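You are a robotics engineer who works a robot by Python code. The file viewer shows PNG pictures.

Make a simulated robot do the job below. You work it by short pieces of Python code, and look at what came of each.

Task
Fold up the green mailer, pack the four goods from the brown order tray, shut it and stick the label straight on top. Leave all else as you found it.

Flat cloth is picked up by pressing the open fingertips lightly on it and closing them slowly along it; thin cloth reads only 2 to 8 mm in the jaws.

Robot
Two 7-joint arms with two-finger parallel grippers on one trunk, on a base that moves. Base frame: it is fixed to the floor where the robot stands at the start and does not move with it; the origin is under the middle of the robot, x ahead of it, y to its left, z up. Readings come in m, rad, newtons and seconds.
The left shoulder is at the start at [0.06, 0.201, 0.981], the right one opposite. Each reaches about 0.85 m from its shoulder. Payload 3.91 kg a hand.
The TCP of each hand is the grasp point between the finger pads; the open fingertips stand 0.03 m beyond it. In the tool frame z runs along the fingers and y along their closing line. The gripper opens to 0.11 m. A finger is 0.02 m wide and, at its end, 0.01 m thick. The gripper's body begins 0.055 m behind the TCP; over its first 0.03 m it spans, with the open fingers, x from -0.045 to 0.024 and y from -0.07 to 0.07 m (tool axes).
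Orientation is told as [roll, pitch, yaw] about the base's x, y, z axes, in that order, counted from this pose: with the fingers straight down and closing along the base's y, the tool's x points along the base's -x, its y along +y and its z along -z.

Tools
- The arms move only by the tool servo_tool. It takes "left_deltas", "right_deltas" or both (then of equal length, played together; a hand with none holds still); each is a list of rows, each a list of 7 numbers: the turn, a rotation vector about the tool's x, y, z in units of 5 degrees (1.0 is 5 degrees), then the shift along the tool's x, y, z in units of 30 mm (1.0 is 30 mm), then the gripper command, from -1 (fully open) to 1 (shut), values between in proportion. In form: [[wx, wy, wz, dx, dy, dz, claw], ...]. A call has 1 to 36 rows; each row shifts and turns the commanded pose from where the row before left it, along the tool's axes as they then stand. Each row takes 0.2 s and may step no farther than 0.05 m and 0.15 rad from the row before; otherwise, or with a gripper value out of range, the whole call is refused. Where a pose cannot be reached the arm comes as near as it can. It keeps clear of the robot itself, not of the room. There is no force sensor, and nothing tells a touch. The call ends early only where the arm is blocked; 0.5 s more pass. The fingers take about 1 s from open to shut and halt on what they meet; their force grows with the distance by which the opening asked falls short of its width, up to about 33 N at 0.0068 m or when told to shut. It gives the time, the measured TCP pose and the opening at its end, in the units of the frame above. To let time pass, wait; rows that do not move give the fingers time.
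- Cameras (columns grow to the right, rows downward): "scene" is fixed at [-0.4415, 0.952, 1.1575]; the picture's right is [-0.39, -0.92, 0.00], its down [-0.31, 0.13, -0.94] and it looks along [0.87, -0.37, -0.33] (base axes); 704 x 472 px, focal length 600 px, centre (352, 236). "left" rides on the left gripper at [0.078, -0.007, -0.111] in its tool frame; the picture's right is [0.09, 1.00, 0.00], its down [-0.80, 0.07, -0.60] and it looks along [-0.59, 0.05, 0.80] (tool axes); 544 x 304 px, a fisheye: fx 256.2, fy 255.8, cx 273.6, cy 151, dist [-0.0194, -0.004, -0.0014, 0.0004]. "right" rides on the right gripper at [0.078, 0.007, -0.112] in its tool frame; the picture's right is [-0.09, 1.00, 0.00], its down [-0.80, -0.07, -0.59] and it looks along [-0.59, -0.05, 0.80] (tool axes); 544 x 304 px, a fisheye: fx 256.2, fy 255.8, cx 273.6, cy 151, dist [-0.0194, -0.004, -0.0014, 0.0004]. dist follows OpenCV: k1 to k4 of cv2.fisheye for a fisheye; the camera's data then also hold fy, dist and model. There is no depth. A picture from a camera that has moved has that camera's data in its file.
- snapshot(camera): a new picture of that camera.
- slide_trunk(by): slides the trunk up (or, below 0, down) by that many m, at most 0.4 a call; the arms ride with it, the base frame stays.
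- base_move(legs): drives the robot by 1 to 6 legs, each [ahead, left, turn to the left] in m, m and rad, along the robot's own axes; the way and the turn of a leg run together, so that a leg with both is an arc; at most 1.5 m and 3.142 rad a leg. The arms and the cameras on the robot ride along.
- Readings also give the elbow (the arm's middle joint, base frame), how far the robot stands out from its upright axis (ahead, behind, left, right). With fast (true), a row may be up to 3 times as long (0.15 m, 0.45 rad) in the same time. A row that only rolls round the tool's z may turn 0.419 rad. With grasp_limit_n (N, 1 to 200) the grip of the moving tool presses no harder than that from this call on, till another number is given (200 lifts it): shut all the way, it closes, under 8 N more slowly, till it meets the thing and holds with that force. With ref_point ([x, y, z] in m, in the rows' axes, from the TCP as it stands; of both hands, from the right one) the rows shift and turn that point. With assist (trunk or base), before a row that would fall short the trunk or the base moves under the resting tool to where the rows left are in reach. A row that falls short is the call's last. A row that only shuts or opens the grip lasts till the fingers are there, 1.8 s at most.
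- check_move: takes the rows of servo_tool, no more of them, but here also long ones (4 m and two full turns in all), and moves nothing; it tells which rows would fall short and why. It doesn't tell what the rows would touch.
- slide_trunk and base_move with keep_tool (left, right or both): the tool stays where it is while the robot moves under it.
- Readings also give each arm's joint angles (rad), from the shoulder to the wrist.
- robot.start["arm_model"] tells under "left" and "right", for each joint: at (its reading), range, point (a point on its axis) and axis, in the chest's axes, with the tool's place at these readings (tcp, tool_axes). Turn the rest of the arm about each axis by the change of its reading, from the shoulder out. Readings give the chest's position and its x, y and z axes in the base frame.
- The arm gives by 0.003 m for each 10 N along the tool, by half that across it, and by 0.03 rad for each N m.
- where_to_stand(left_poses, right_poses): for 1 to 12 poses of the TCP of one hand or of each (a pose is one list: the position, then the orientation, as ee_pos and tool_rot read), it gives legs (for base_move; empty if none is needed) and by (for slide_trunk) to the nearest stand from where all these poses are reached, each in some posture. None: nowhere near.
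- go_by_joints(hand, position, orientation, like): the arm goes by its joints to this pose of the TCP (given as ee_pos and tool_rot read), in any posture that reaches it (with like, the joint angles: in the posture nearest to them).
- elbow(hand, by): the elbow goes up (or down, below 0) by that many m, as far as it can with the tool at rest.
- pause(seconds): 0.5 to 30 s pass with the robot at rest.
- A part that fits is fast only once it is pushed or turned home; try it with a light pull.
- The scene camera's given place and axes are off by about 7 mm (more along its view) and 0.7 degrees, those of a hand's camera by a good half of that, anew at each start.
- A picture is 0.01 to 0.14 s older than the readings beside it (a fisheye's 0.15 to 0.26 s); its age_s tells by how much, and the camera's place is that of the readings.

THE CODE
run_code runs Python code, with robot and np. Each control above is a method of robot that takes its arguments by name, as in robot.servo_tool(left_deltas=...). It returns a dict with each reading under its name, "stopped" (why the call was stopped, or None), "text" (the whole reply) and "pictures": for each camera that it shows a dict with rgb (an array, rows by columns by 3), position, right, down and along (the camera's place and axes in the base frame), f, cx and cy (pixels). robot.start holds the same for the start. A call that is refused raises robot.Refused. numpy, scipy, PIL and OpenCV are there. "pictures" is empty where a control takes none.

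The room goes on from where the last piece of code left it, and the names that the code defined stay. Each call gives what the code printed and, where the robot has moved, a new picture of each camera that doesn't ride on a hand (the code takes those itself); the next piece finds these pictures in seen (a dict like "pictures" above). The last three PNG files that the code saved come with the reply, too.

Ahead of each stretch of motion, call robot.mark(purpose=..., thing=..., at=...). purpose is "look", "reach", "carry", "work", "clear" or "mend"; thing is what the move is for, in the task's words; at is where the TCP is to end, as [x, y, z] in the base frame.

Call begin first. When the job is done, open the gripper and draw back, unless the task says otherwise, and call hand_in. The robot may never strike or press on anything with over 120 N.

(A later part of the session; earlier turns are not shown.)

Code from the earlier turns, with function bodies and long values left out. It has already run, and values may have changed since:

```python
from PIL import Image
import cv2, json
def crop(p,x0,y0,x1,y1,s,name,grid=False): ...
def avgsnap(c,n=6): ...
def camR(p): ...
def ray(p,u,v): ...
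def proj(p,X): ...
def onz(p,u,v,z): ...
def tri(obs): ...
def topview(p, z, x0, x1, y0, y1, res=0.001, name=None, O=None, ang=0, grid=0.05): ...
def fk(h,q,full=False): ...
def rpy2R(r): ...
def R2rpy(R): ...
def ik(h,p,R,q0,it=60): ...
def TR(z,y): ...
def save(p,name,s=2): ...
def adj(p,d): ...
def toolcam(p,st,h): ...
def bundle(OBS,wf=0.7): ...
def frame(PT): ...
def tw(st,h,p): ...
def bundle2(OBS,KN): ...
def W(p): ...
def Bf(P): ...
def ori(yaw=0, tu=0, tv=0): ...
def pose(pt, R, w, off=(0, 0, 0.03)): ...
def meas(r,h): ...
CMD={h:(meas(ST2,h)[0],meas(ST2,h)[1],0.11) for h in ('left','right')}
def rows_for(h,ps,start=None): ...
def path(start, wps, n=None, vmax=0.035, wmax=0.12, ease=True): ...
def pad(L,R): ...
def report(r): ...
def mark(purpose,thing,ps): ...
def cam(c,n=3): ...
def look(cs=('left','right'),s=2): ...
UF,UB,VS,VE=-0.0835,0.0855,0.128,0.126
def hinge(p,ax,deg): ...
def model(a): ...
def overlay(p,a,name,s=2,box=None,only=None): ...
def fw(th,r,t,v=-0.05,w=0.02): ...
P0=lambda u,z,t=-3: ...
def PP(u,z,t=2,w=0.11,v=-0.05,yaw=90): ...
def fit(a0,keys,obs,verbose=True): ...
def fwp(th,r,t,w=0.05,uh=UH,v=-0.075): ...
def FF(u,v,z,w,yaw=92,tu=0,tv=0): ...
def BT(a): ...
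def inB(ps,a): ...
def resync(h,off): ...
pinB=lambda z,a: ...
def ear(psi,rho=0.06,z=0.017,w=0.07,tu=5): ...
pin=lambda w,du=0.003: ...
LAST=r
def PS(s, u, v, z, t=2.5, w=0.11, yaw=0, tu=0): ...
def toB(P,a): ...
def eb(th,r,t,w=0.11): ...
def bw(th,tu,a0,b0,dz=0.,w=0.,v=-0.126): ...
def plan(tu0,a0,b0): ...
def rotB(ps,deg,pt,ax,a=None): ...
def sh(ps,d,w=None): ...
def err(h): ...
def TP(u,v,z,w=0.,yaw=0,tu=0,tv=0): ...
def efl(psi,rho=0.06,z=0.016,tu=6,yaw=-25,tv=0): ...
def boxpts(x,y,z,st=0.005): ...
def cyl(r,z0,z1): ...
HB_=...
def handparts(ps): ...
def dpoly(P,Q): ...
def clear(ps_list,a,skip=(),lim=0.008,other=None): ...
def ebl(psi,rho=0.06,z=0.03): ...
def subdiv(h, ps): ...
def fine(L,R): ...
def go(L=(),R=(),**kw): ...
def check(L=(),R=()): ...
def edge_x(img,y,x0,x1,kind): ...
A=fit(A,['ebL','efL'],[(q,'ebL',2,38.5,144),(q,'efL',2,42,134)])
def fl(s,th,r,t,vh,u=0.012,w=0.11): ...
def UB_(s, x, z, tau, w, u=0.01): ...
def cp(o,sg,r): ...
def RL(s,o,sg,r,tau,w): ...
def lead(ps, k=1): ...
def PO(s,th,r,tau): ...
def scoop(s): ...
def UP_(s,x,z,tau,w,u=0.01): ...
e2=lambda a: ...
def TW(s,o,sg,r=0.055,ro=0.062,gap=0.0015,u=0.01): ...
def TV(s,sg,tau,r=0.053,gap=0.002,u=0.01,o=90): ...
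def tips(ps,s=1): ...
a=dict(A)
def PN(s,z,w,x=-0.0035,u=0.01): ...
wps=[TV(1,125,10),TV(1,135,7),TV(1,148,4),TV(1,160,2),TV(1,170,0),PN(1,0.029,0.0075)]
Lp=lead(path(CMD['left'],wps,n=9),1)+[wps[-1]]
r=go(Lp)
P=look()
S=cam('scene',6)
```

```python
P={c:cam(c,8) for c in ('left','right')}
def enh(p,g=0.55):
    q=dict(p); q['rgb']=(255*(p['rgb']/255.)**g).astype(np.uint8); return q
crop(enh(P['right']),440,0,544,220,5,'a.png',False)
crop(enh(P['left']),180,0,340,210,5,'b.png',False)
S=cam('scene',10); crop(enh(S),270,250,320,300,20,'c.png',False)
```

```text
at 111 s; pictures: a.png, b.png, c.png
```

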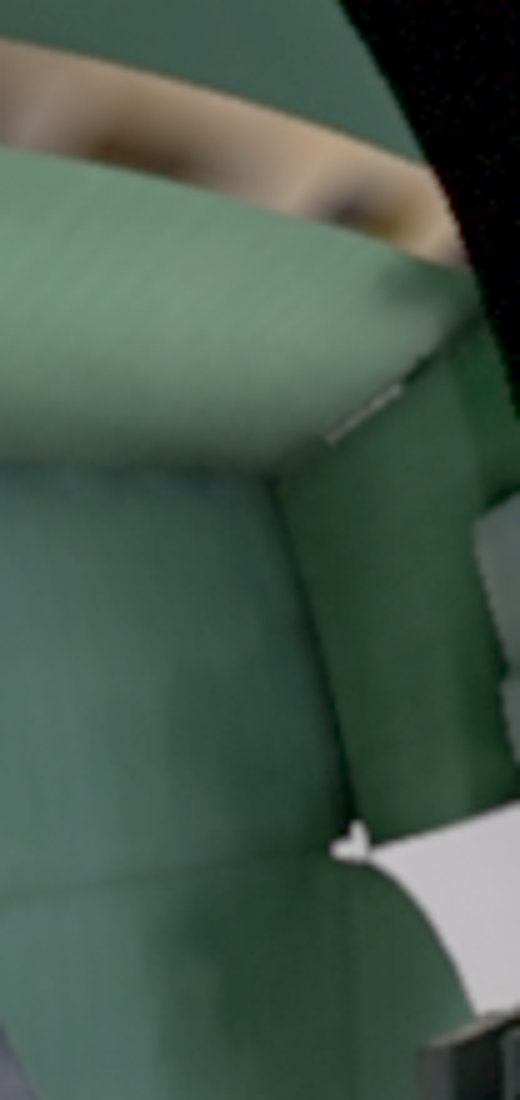

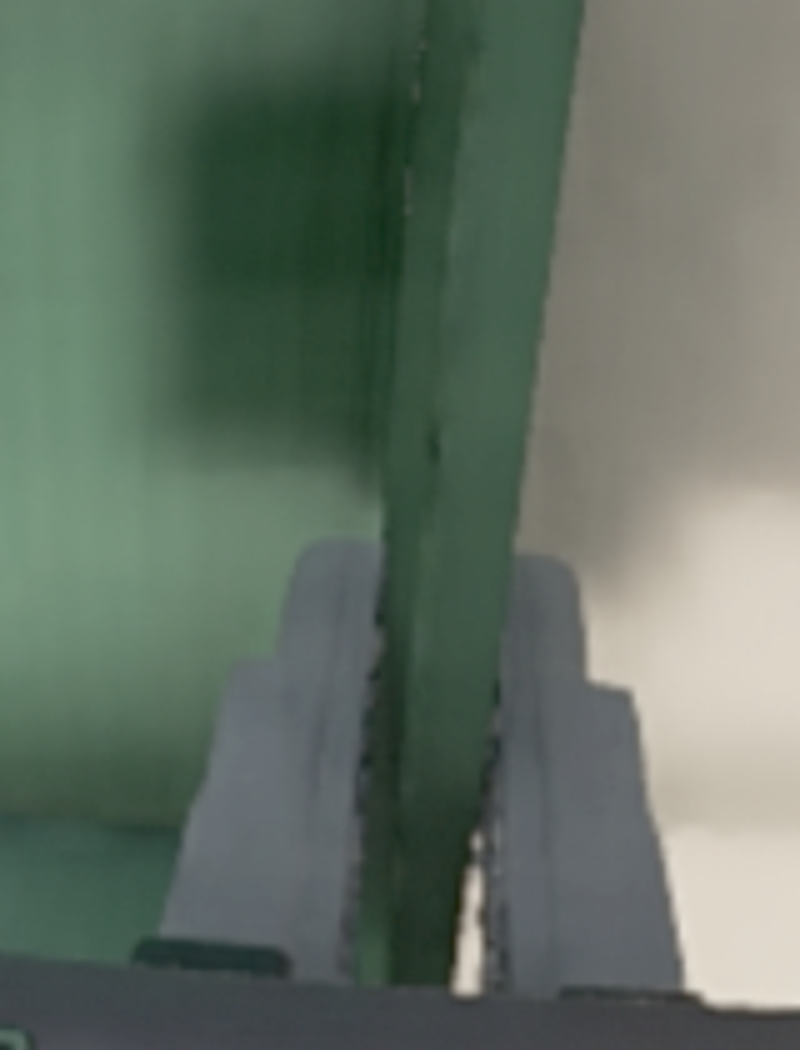

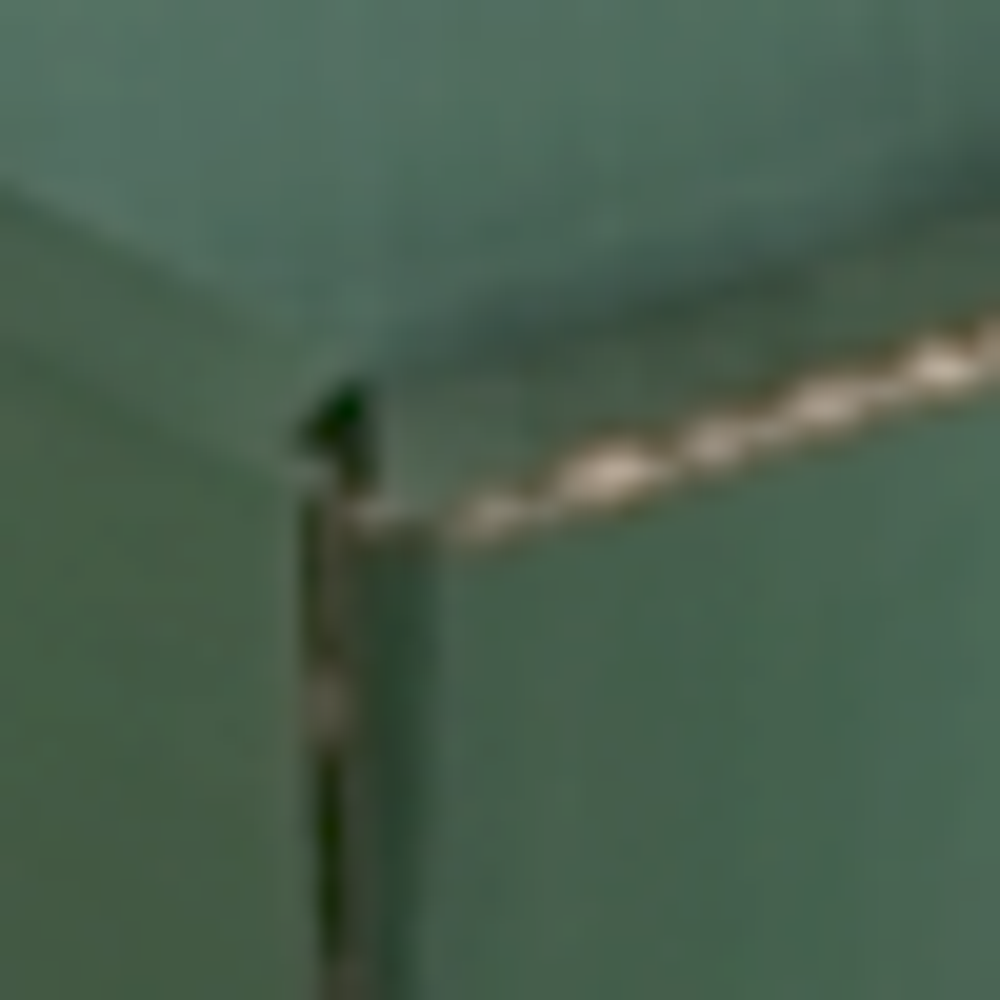

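```python
def fresh(pr=True):
    global LAST
    r=robot.snapshot(camera='left'); LAST=r
    if pr: report(r)
    return r
r=fresh(); print(r['text'])
P=look(); S=cam('scene',6); crop(enh(S),195,215,355,355,7,'a.png',False)
```

```text
Traceback (most recent call last):
  File "code74", line 6, in <module>
    r=fresh(); print(r['text'])
  File "code74", line 4, in fresh
    if pr: report(r)
           ~~~~~~^^^
  File "code13", line 43, in report
    p,R,w=meas(r,h); c=CMD[h]
          ~~~~^^^^^
  File "code13", line 15, in meas
    def meas(r,h): return (Bf(r[h+'_ee_pos']),RB.T@rpy2R(r[h+'_tool_rot']),r[h+'_width'])
                              ~^^^^^^^^^^^^^
KeyError: 'left_ee_pos'
at 111 s; pictures: none, as the robot has not moved
```

```python
print(LAST['text'])
r=robot.pause(seconds=0.5); LAST=r; report(r); print(r['text'])
P=look(); S=cam('scene',6); crop(enh(S),195,215,355,355,7,'a.png',False)
```

```text
taken
left  tip [-0.0193  0.1102  0.0357] err_mm [ 0.1 -1.1  6.7] rot_deg [-0.1 -0.3 -0.1] w 0.0088 q [-0.61  0.58 -0.4   1.87 -0.17  0.82  0.32]
right tip [ 0.0011 -0.1413  0.0411] err_mm [-2.  -0.6  2.5] rot_deg [ 0.  -1.  -0.3] w 0.0018 q [-1.36  1.   -1.31  2.36 -1.03 -0.4   1.55]
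t 111.5 stopped None chest z 0.9809
time: 111.5
left_ee_pos: [0.2405, 0.7984, 0.8657]
left_tool_rot: [-0.001, -0.005, 0.313]
left_width: 0.0088
left_joint angles: [-0.606, 0.578, -0.403, 1.874, -0.168, 0.82, 0.316]
left_elbow: [0.0089, 0.7995, 1.2843]
right_ee_pos: [0.3303, 0.5641, 0.8643]
right_tool_rot: [0.0, -0.688, 0.329]
right_width: 0.0018
right_joint angles: [-1.361, 1.002, -1.311, 2.36, -1.026, -0.396, 1.546]
right_elbow: [0.0004, 0.5746, 1.2513]
trunk travel left (down, up): [-0.425, 0.165]
robot x, y, heading: [-0.1144, 0.5361, 0.376]
stands out: [0.479, 0.287, 0.298, 0.29]
chest position: [-0.1137, 0.5369, 0.9809]
chest axes: [[0.9316, 0.3635, -0.0004], [-0.3635, 0.9316, -0.0001], [0.0003, 0.0002, 1.0]]
at 112 s; pictures: scene, left.png, right.png, a.png
```

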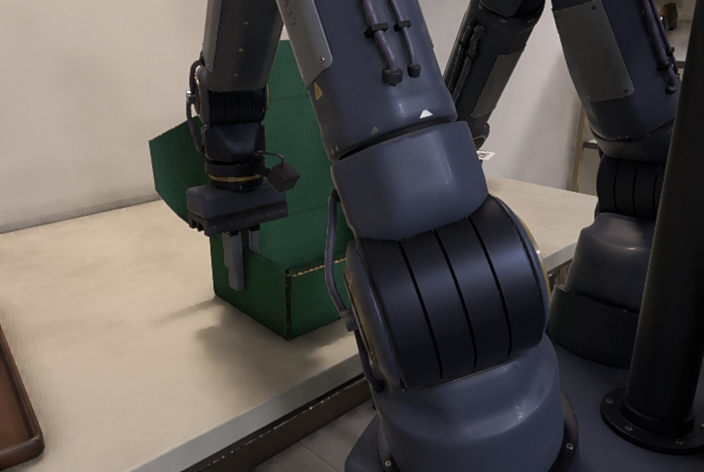

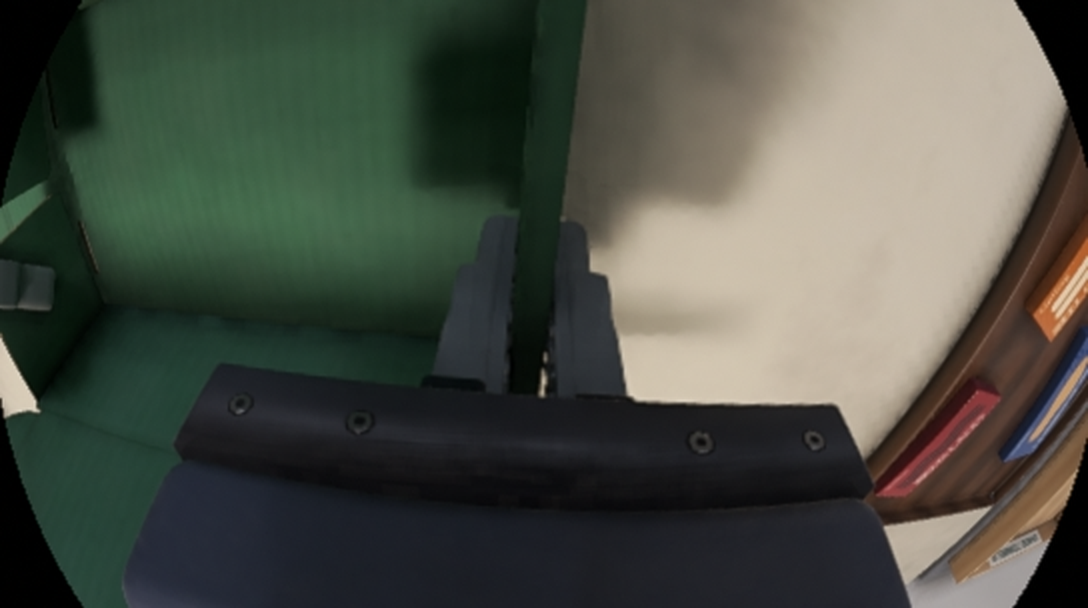

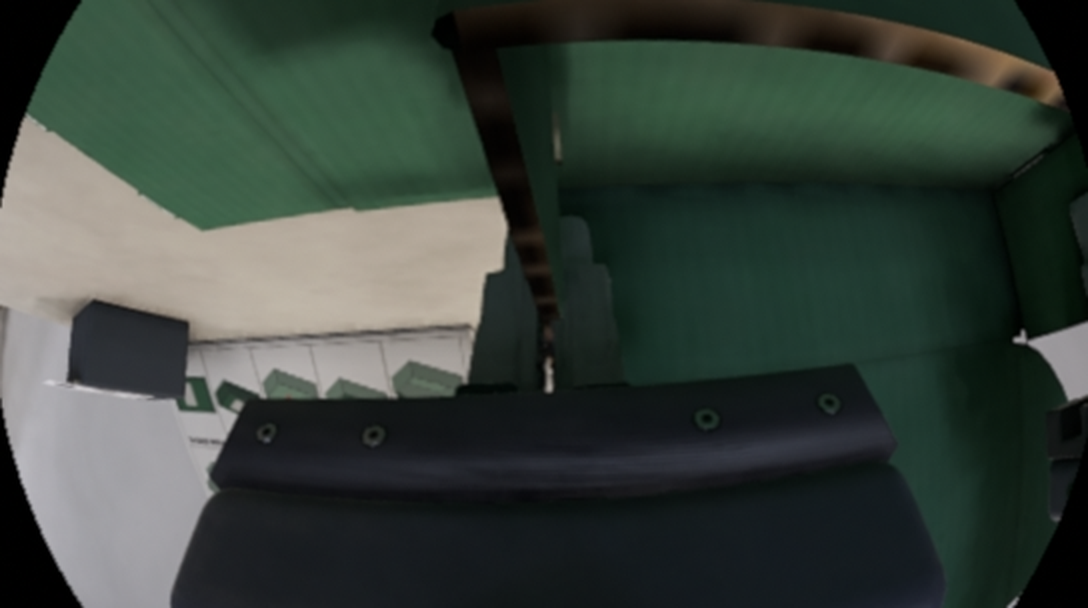

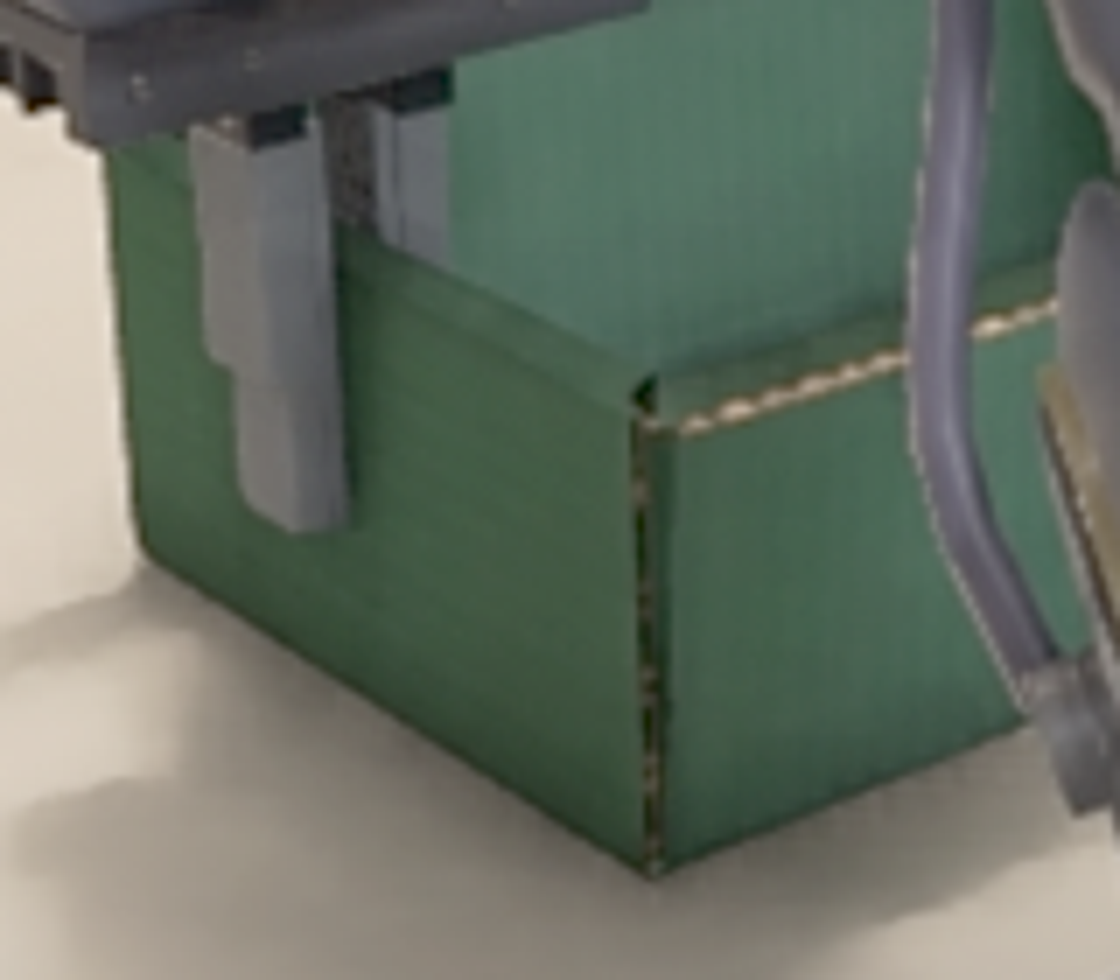

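```python
S=cam('scene',10)
def drawpts(p,Ps,name,box,s,g=0.55):
    x0,y0,x1,y1=box
    im=np.array(Image.fromarray(enh(p,g)['rgb'][y0:y1,x0:x1]).resize(((x1-x0)*s,(y1-y0)*s),Image.BICUBIC))
    cols=[(255,40,40),(40,255,255),(255,255,0),(255,0,255),(255,255,255),(255,140,0)]
    for k,Pp in enumerate(Ps):
        Pp=np.array(Pp)
        Q=np.concatenate([np.linspace(Pp[i],Pp[(i+1)%len(Pp)],max(2,int(np.linalg.norm(Pp[i]-Pp[(i+1)%len(Pp)])/0.003))) for i in range(len(Pp))])
        for u,v in proj(p,Q):
            if abs(u)<5000 and abs(v)<5000: cv2.circle(im,(int(round((u-x0+.5)*s-.5)),int(round((v-y0+.5)*s-.5))),2 if s>4 else 1,cols[k%6],-1)
    Image.fromarray(im).save(name)
p,R,w=meas(LAST,'left')
T=lambda L:np.array(L)@R.T+p
drawpts(S,[T([(-.045,-.07,-.055),(.024,-.07,-.055),(.024,.07,-.055),(-.045,.07,-.055)]),T([(-.01,w/2+.01,.03),(.01,w/2+.01,.03),(.01,w/2+.01,-.055),(-.01,w/2+.01,-.055)])],'a.png',(175,160,305,300),8)
crop(enh(S),175,160,305,300,8,'b.png',False)
print({k:(v.min(0).round(3),v.max(0).round(3)) for k,v in HB_.items()})
```

```text
{'body': (array([-0.045, -0.06 , -0.105]), array([ 0.024,  0.06 , -0.055])), 'wrist': (array([-0.055, -0.055, -0.26 ]), array([ 0.055,  0.055, -0.11 ])), 'cam': (array([ 0.03 , -0.017, -0.147]), array([ 0.111,  0.017, -0.101]))}
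at 112 s; pictures: a.png, b.png
```

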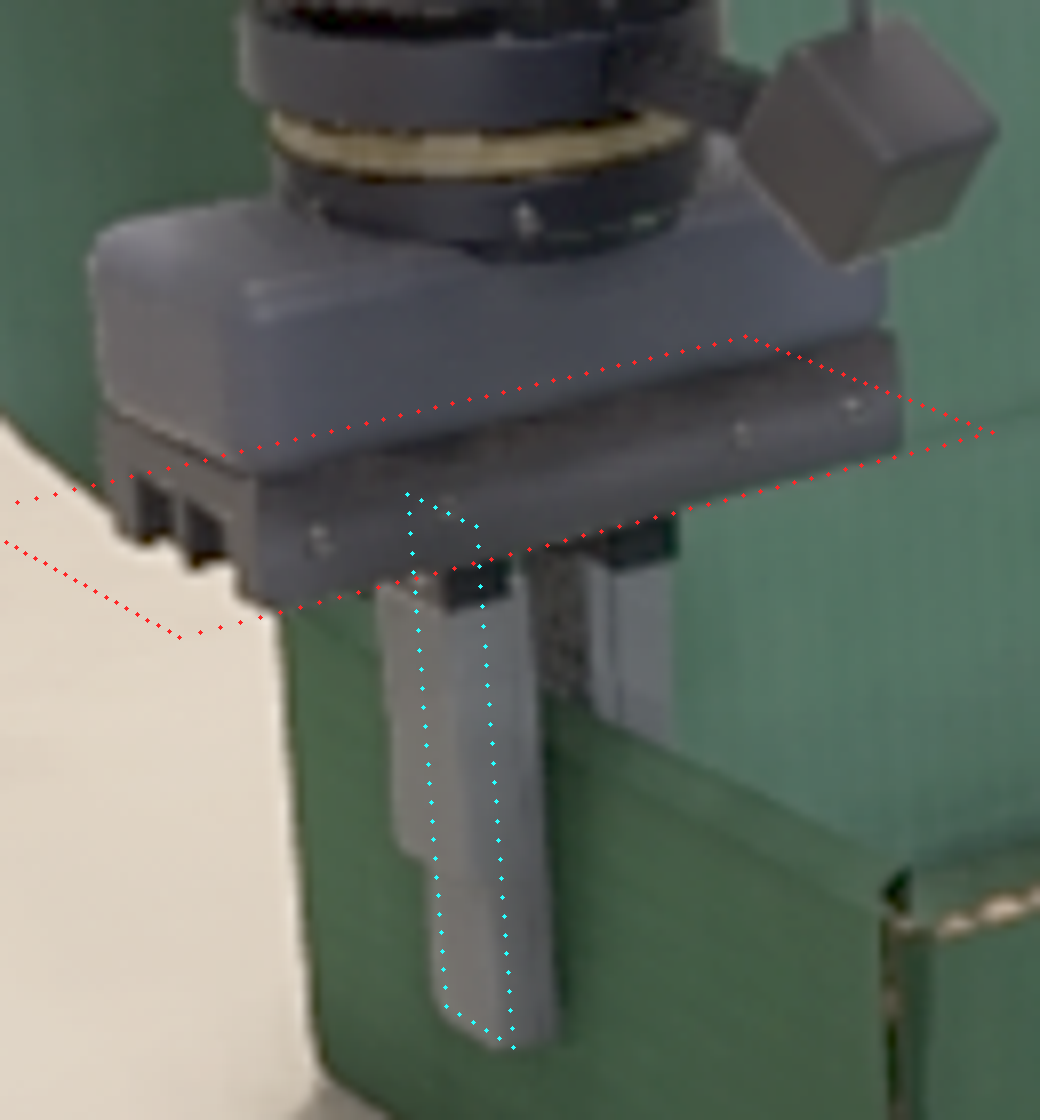

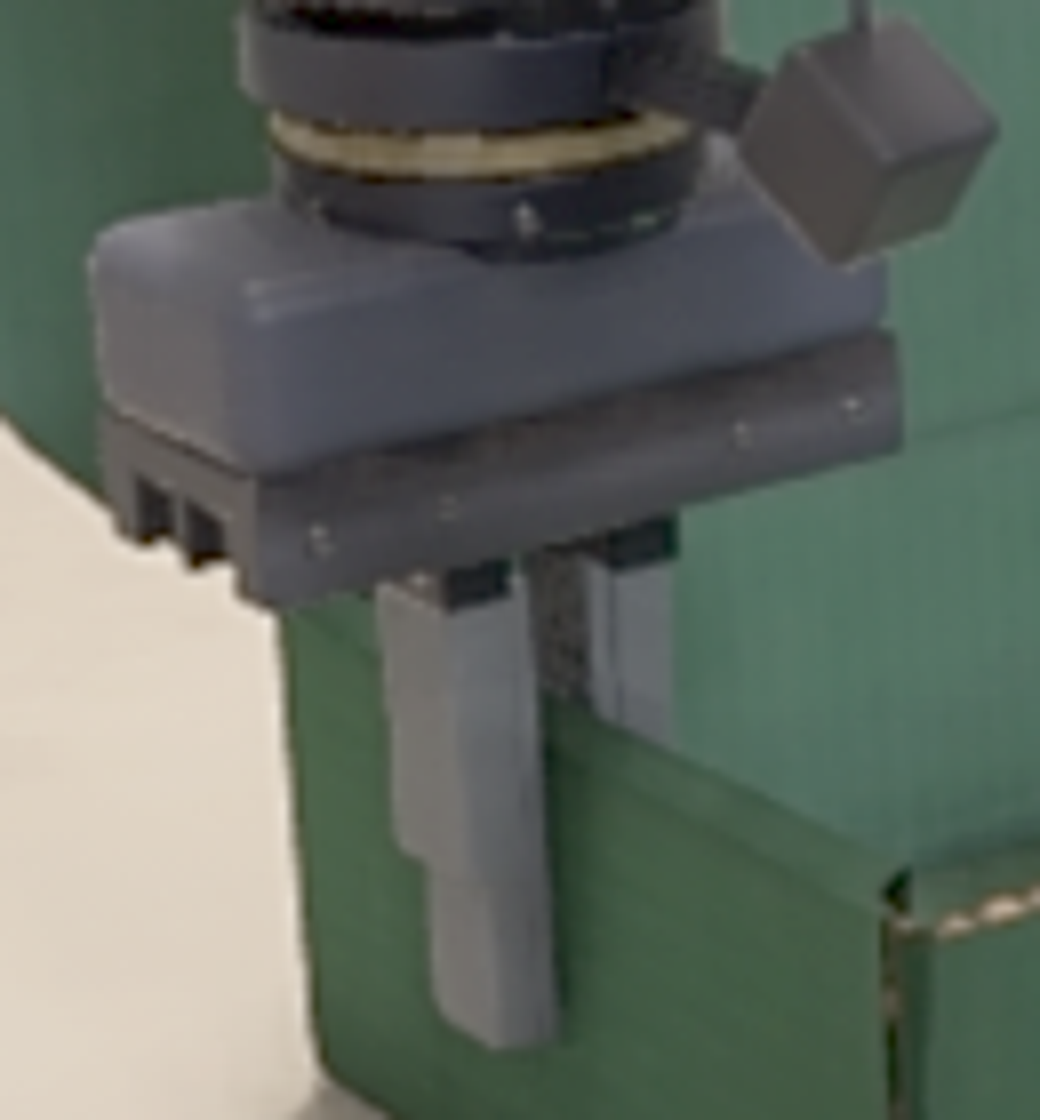

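```python
def avgsnap(c,n=6):
    rs=[robot.snapshot(camera=c) for i in range(n)]
    for r in rs:
        if r['text'].strip()!='taken': print('SNAP TEXT:',r['text'])
    ps=[r['pictures'][c] for r in rs]
    p=dict(ps[-1]); p['rgb']=np.mean([q['rgb'].astype(float) for q in ps],0).round().astype(np.uint8); return p
def PN(s,z,w,x=-0.0035,u=0.01,tu=0): return inB(pose((u,s*(VS+x),z),ori(0,tu,0),w),A)
x0=-0.004
Lp=[PN(1,0.033,0.0135,x0-0.001)]+path(PN(1,0.033,0.0135,x0-0.001),[PN(1,0.017,0.0135,x0-0.001,0.028,15)],n=4)+[PN(1,0.013,0.008,x0,0.028,15),PN(1,0.006,0.008,x0,0.028,15),PN(1,-0.001,0.008,x0,0.028,15),PN(1,-0.001,0.008,x0,0.028,15)]
clear(Lp,dict(A,f=86),skip=('efL','ebL','base'),other=CMD['right'])
mark('work','green mailer left side wall',Lp[-1]); r=go(Lp)
print(r['text'][-600:])
P=look(); S=cam('scene',6); crop(enh(S),195,215,355,355,7,'a.png',False)
```

```text
6 [-0.002  0.11   0.006] f+/table 3, f-/table 3
7 [-0.002  0.11  -0.001] f+/table -4, f-/table -4
8 [-0.002  0.11  -0.001] f+/table -4, f-/table -4
left  tip [-0.0013  0.112   0.0107] err_mm [ 0.2  1.8 11.7] rot_deg [ 0.2 -0.1  0.1] w 0.0098 q [-0.71  0.6  -0.51  2.05 -0.3   0.4   0.45]
right tip [ 0.0013 -0.1408  0.041 ] err_mm [-1.8 -0.1  2.4] rot_deg [ 0.  -1.  -0.3] w 0.0018 q [-1.36  1.   -1.31  2.36 -1.02 -0.4   1.55]
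t 113.5 stopped None chest z 0.9826
TEXT: ["left joints allow a turn about the tool's z of: [4.189, -1.92]"]
051, -0.295, 0.405, 0.454]
left_elbow: [0.0096, 0.7781, 1.2869]
right_ee_pos: [0.3303, 0.5646, 0.8642]
right_tool_rot: [0.0, -0.688, 0.329]
right_width: 0.0018
right_joint angles: [-1.356, 1.004, -1.309, 2.356, -1.023, -0.398, 1.546]
right_elbow: [-0.0025, 0.5749, 1.2473]
left joints allow a turn about the tool's z of: [4.189, -1.92]
trunk travel left (down, up): [-0.425, 0.165]
robot x, y, heading: [-0.1144, 0.5361, 0.376]
stands out: [0.465, 0.287, 0.299, 0.289]
chest position: [-0.115, 0.5362, 0.9826]
chest axes: [[0.9315, 0.3638, 0.0004], [-0.3638, 0.9315, -0.0007], [-0.0006, 0.0005, 1.0]]
at 114 s; pictures: scene, left.png, right.png, a.png
```

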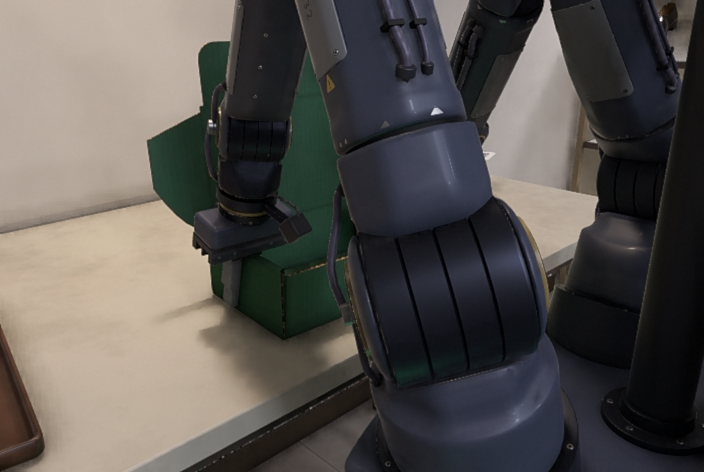

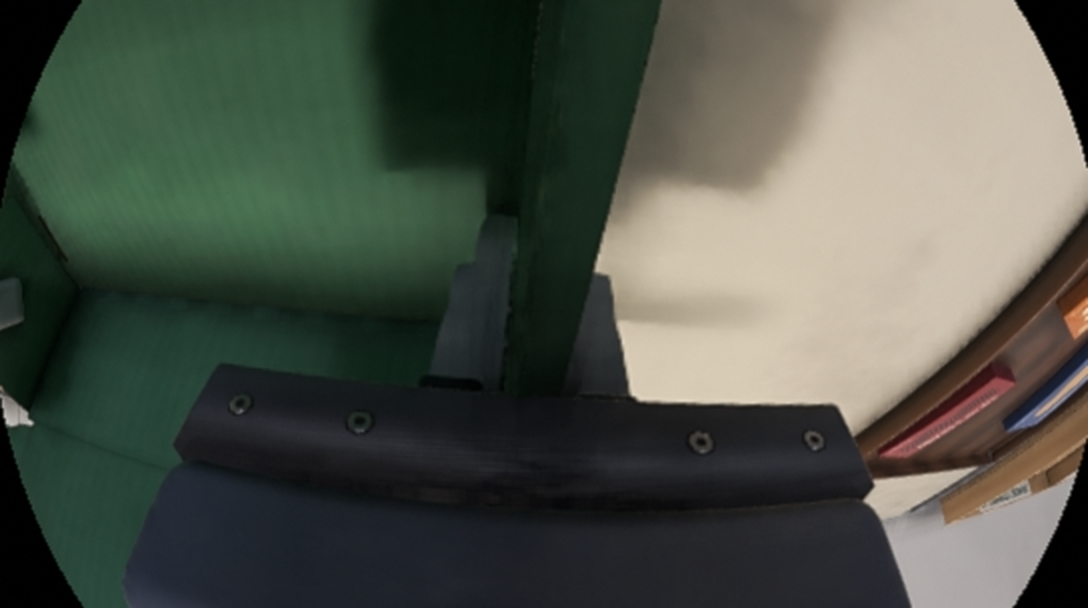

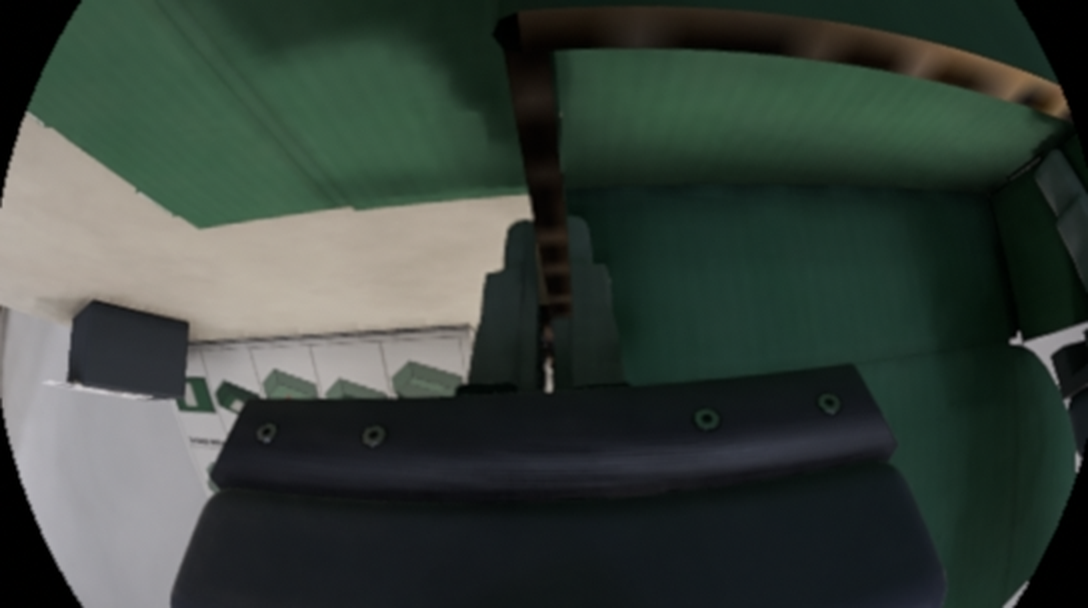

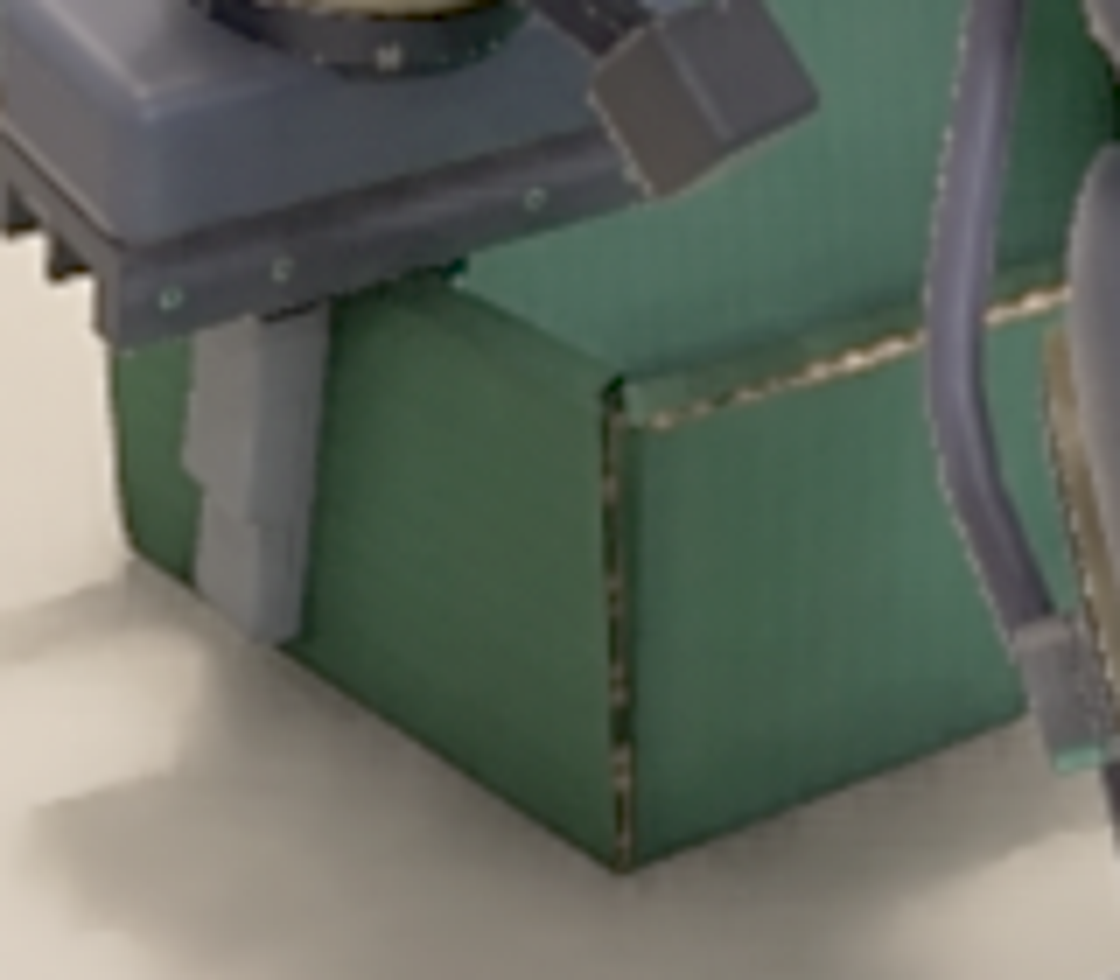

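```python
P={c:cam(c,12) for c in ('left','right')}
crop(enh(P['right'],0.5),484,55,544,115,16,'a.png',False)
crop(enh(P['left'],0.45),230,0,350,130,8,'b.png',False)
S=cam('scene',12); crop(enh(S),265,250,315,300,20,'c.png',False)
```

```text
at 114 s; pictures: a.png, b.png, c.png
```

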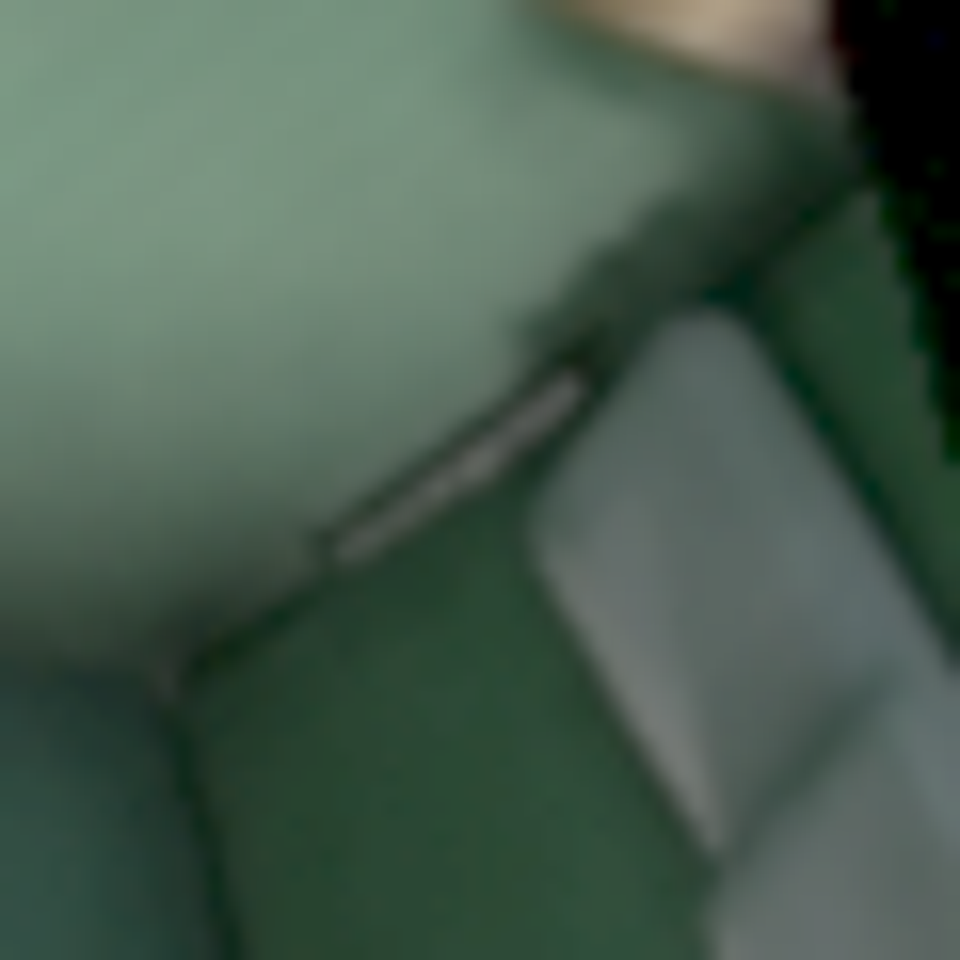

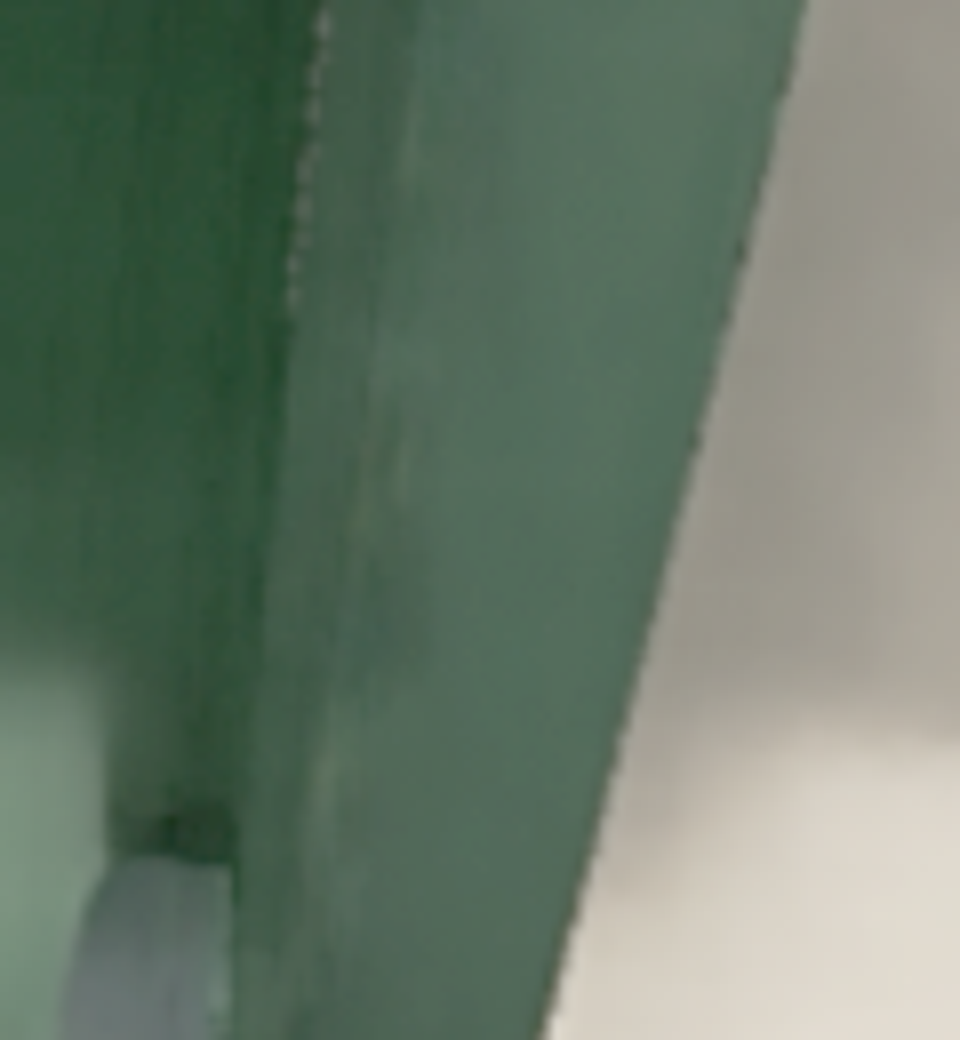

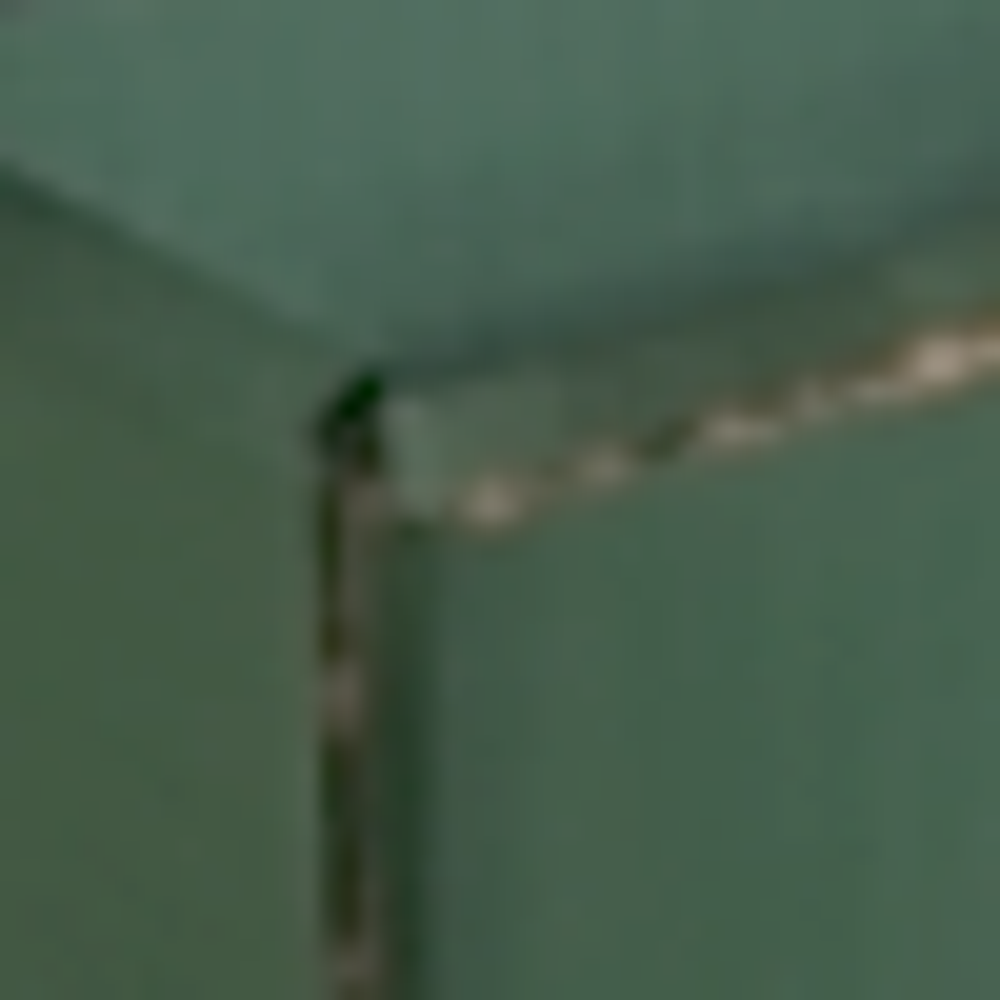

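```python
crop(enh(S),205,280,305,350,10,'a.png',True)
crop(enh(P['right'],0.7),0,40,272,140,4,'b.png',True)
def onplane(p,uv,P0,n):
    d=ray(p,*uv) if ray.__code__.co_argcount>=3 else ray(p,uv)
    d=np.array(d).reshape(3); t=((np.array(P0)-p['position'])@n)/(d@n); return p['position']+t*d
```

```text
at 114 s; pictures: a.png, b.png
```

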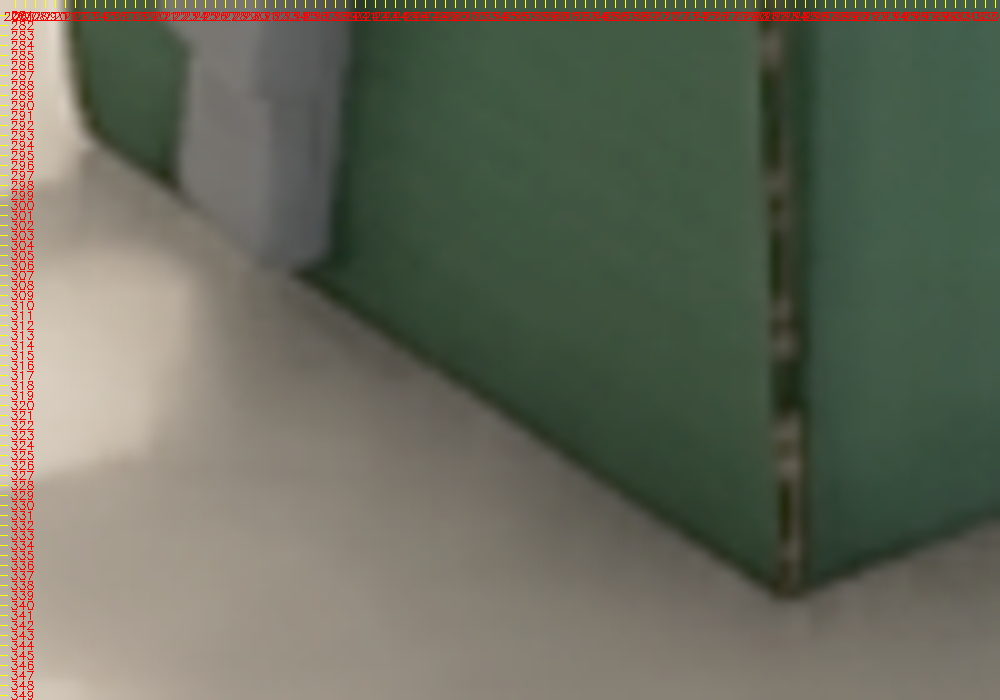

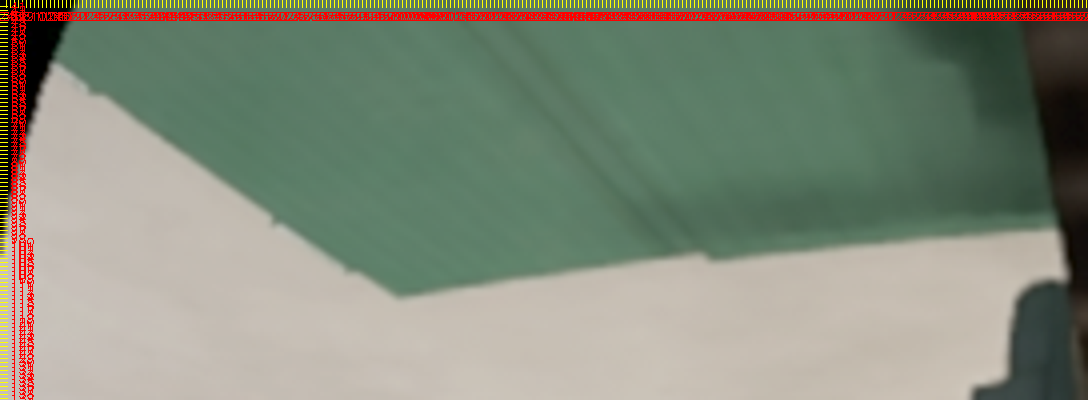

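```python
obs=[(P['right'],'iR',2,99.5,113.75),(P['right'],'oR',2,177.5,104.5),(P['right'],'base',2,494.4,97.6),(S,'base',1,283.2,338.2),(S,'base',2,213.8,291.8)]
A2=fit(A,['du','dv','yaw'],obs)
Rb,tb=BT(A2)
for nm,uv in (('bottom',(283.2,339.0)),('hinge',(279.8,272.3)),('apex',(283.8,268.3))):
    q=onplane(S,uv,Rb@np.array([UF-0.001,0,0])+tb,Rb[:,0]); print(nm,toB(q,A2).round(4))
q=onplane(S,(287.3,275.0),Rb@np.array([0,0.122,0])+tb,Rb[:,1]); print('front wall top',toB(q,A2).round(4))
A=A2; print(tips(meas(LAST,'left')))
a=dict(A,oL=90,sL=90,iL=90,efL=90,ebL=90,f=87)
overlay(enh(P['right'],0.5),a,'a.png',12,(464,45,544,125),only=['iL','slotLB','base'])
overlay(enh(S),a,'b.png',14,(240,240,310,310))
overlay(enh(P['left'],0.5),a,'c.png',3)
```

```text
{'du': -0.0355, 'dv': -0.0113, 'yaw': -3.3964} res [ 0.2 -0.6 -0.1  0.  -0.2 -1.3  0.3 -0.4 -0.7 -0.8]
bottom [-0.0845  0.1291  0.0007]
hinge [-0.0845  0.1295  0.0852]
apex [-0.0845  0.124   0.0885]
front wall top [-0.088   0.122   0.0809]
[-0.0078  0.0107  0.002   0.0108]
at 114 s; pictures: a.png, b.png, c.png
```

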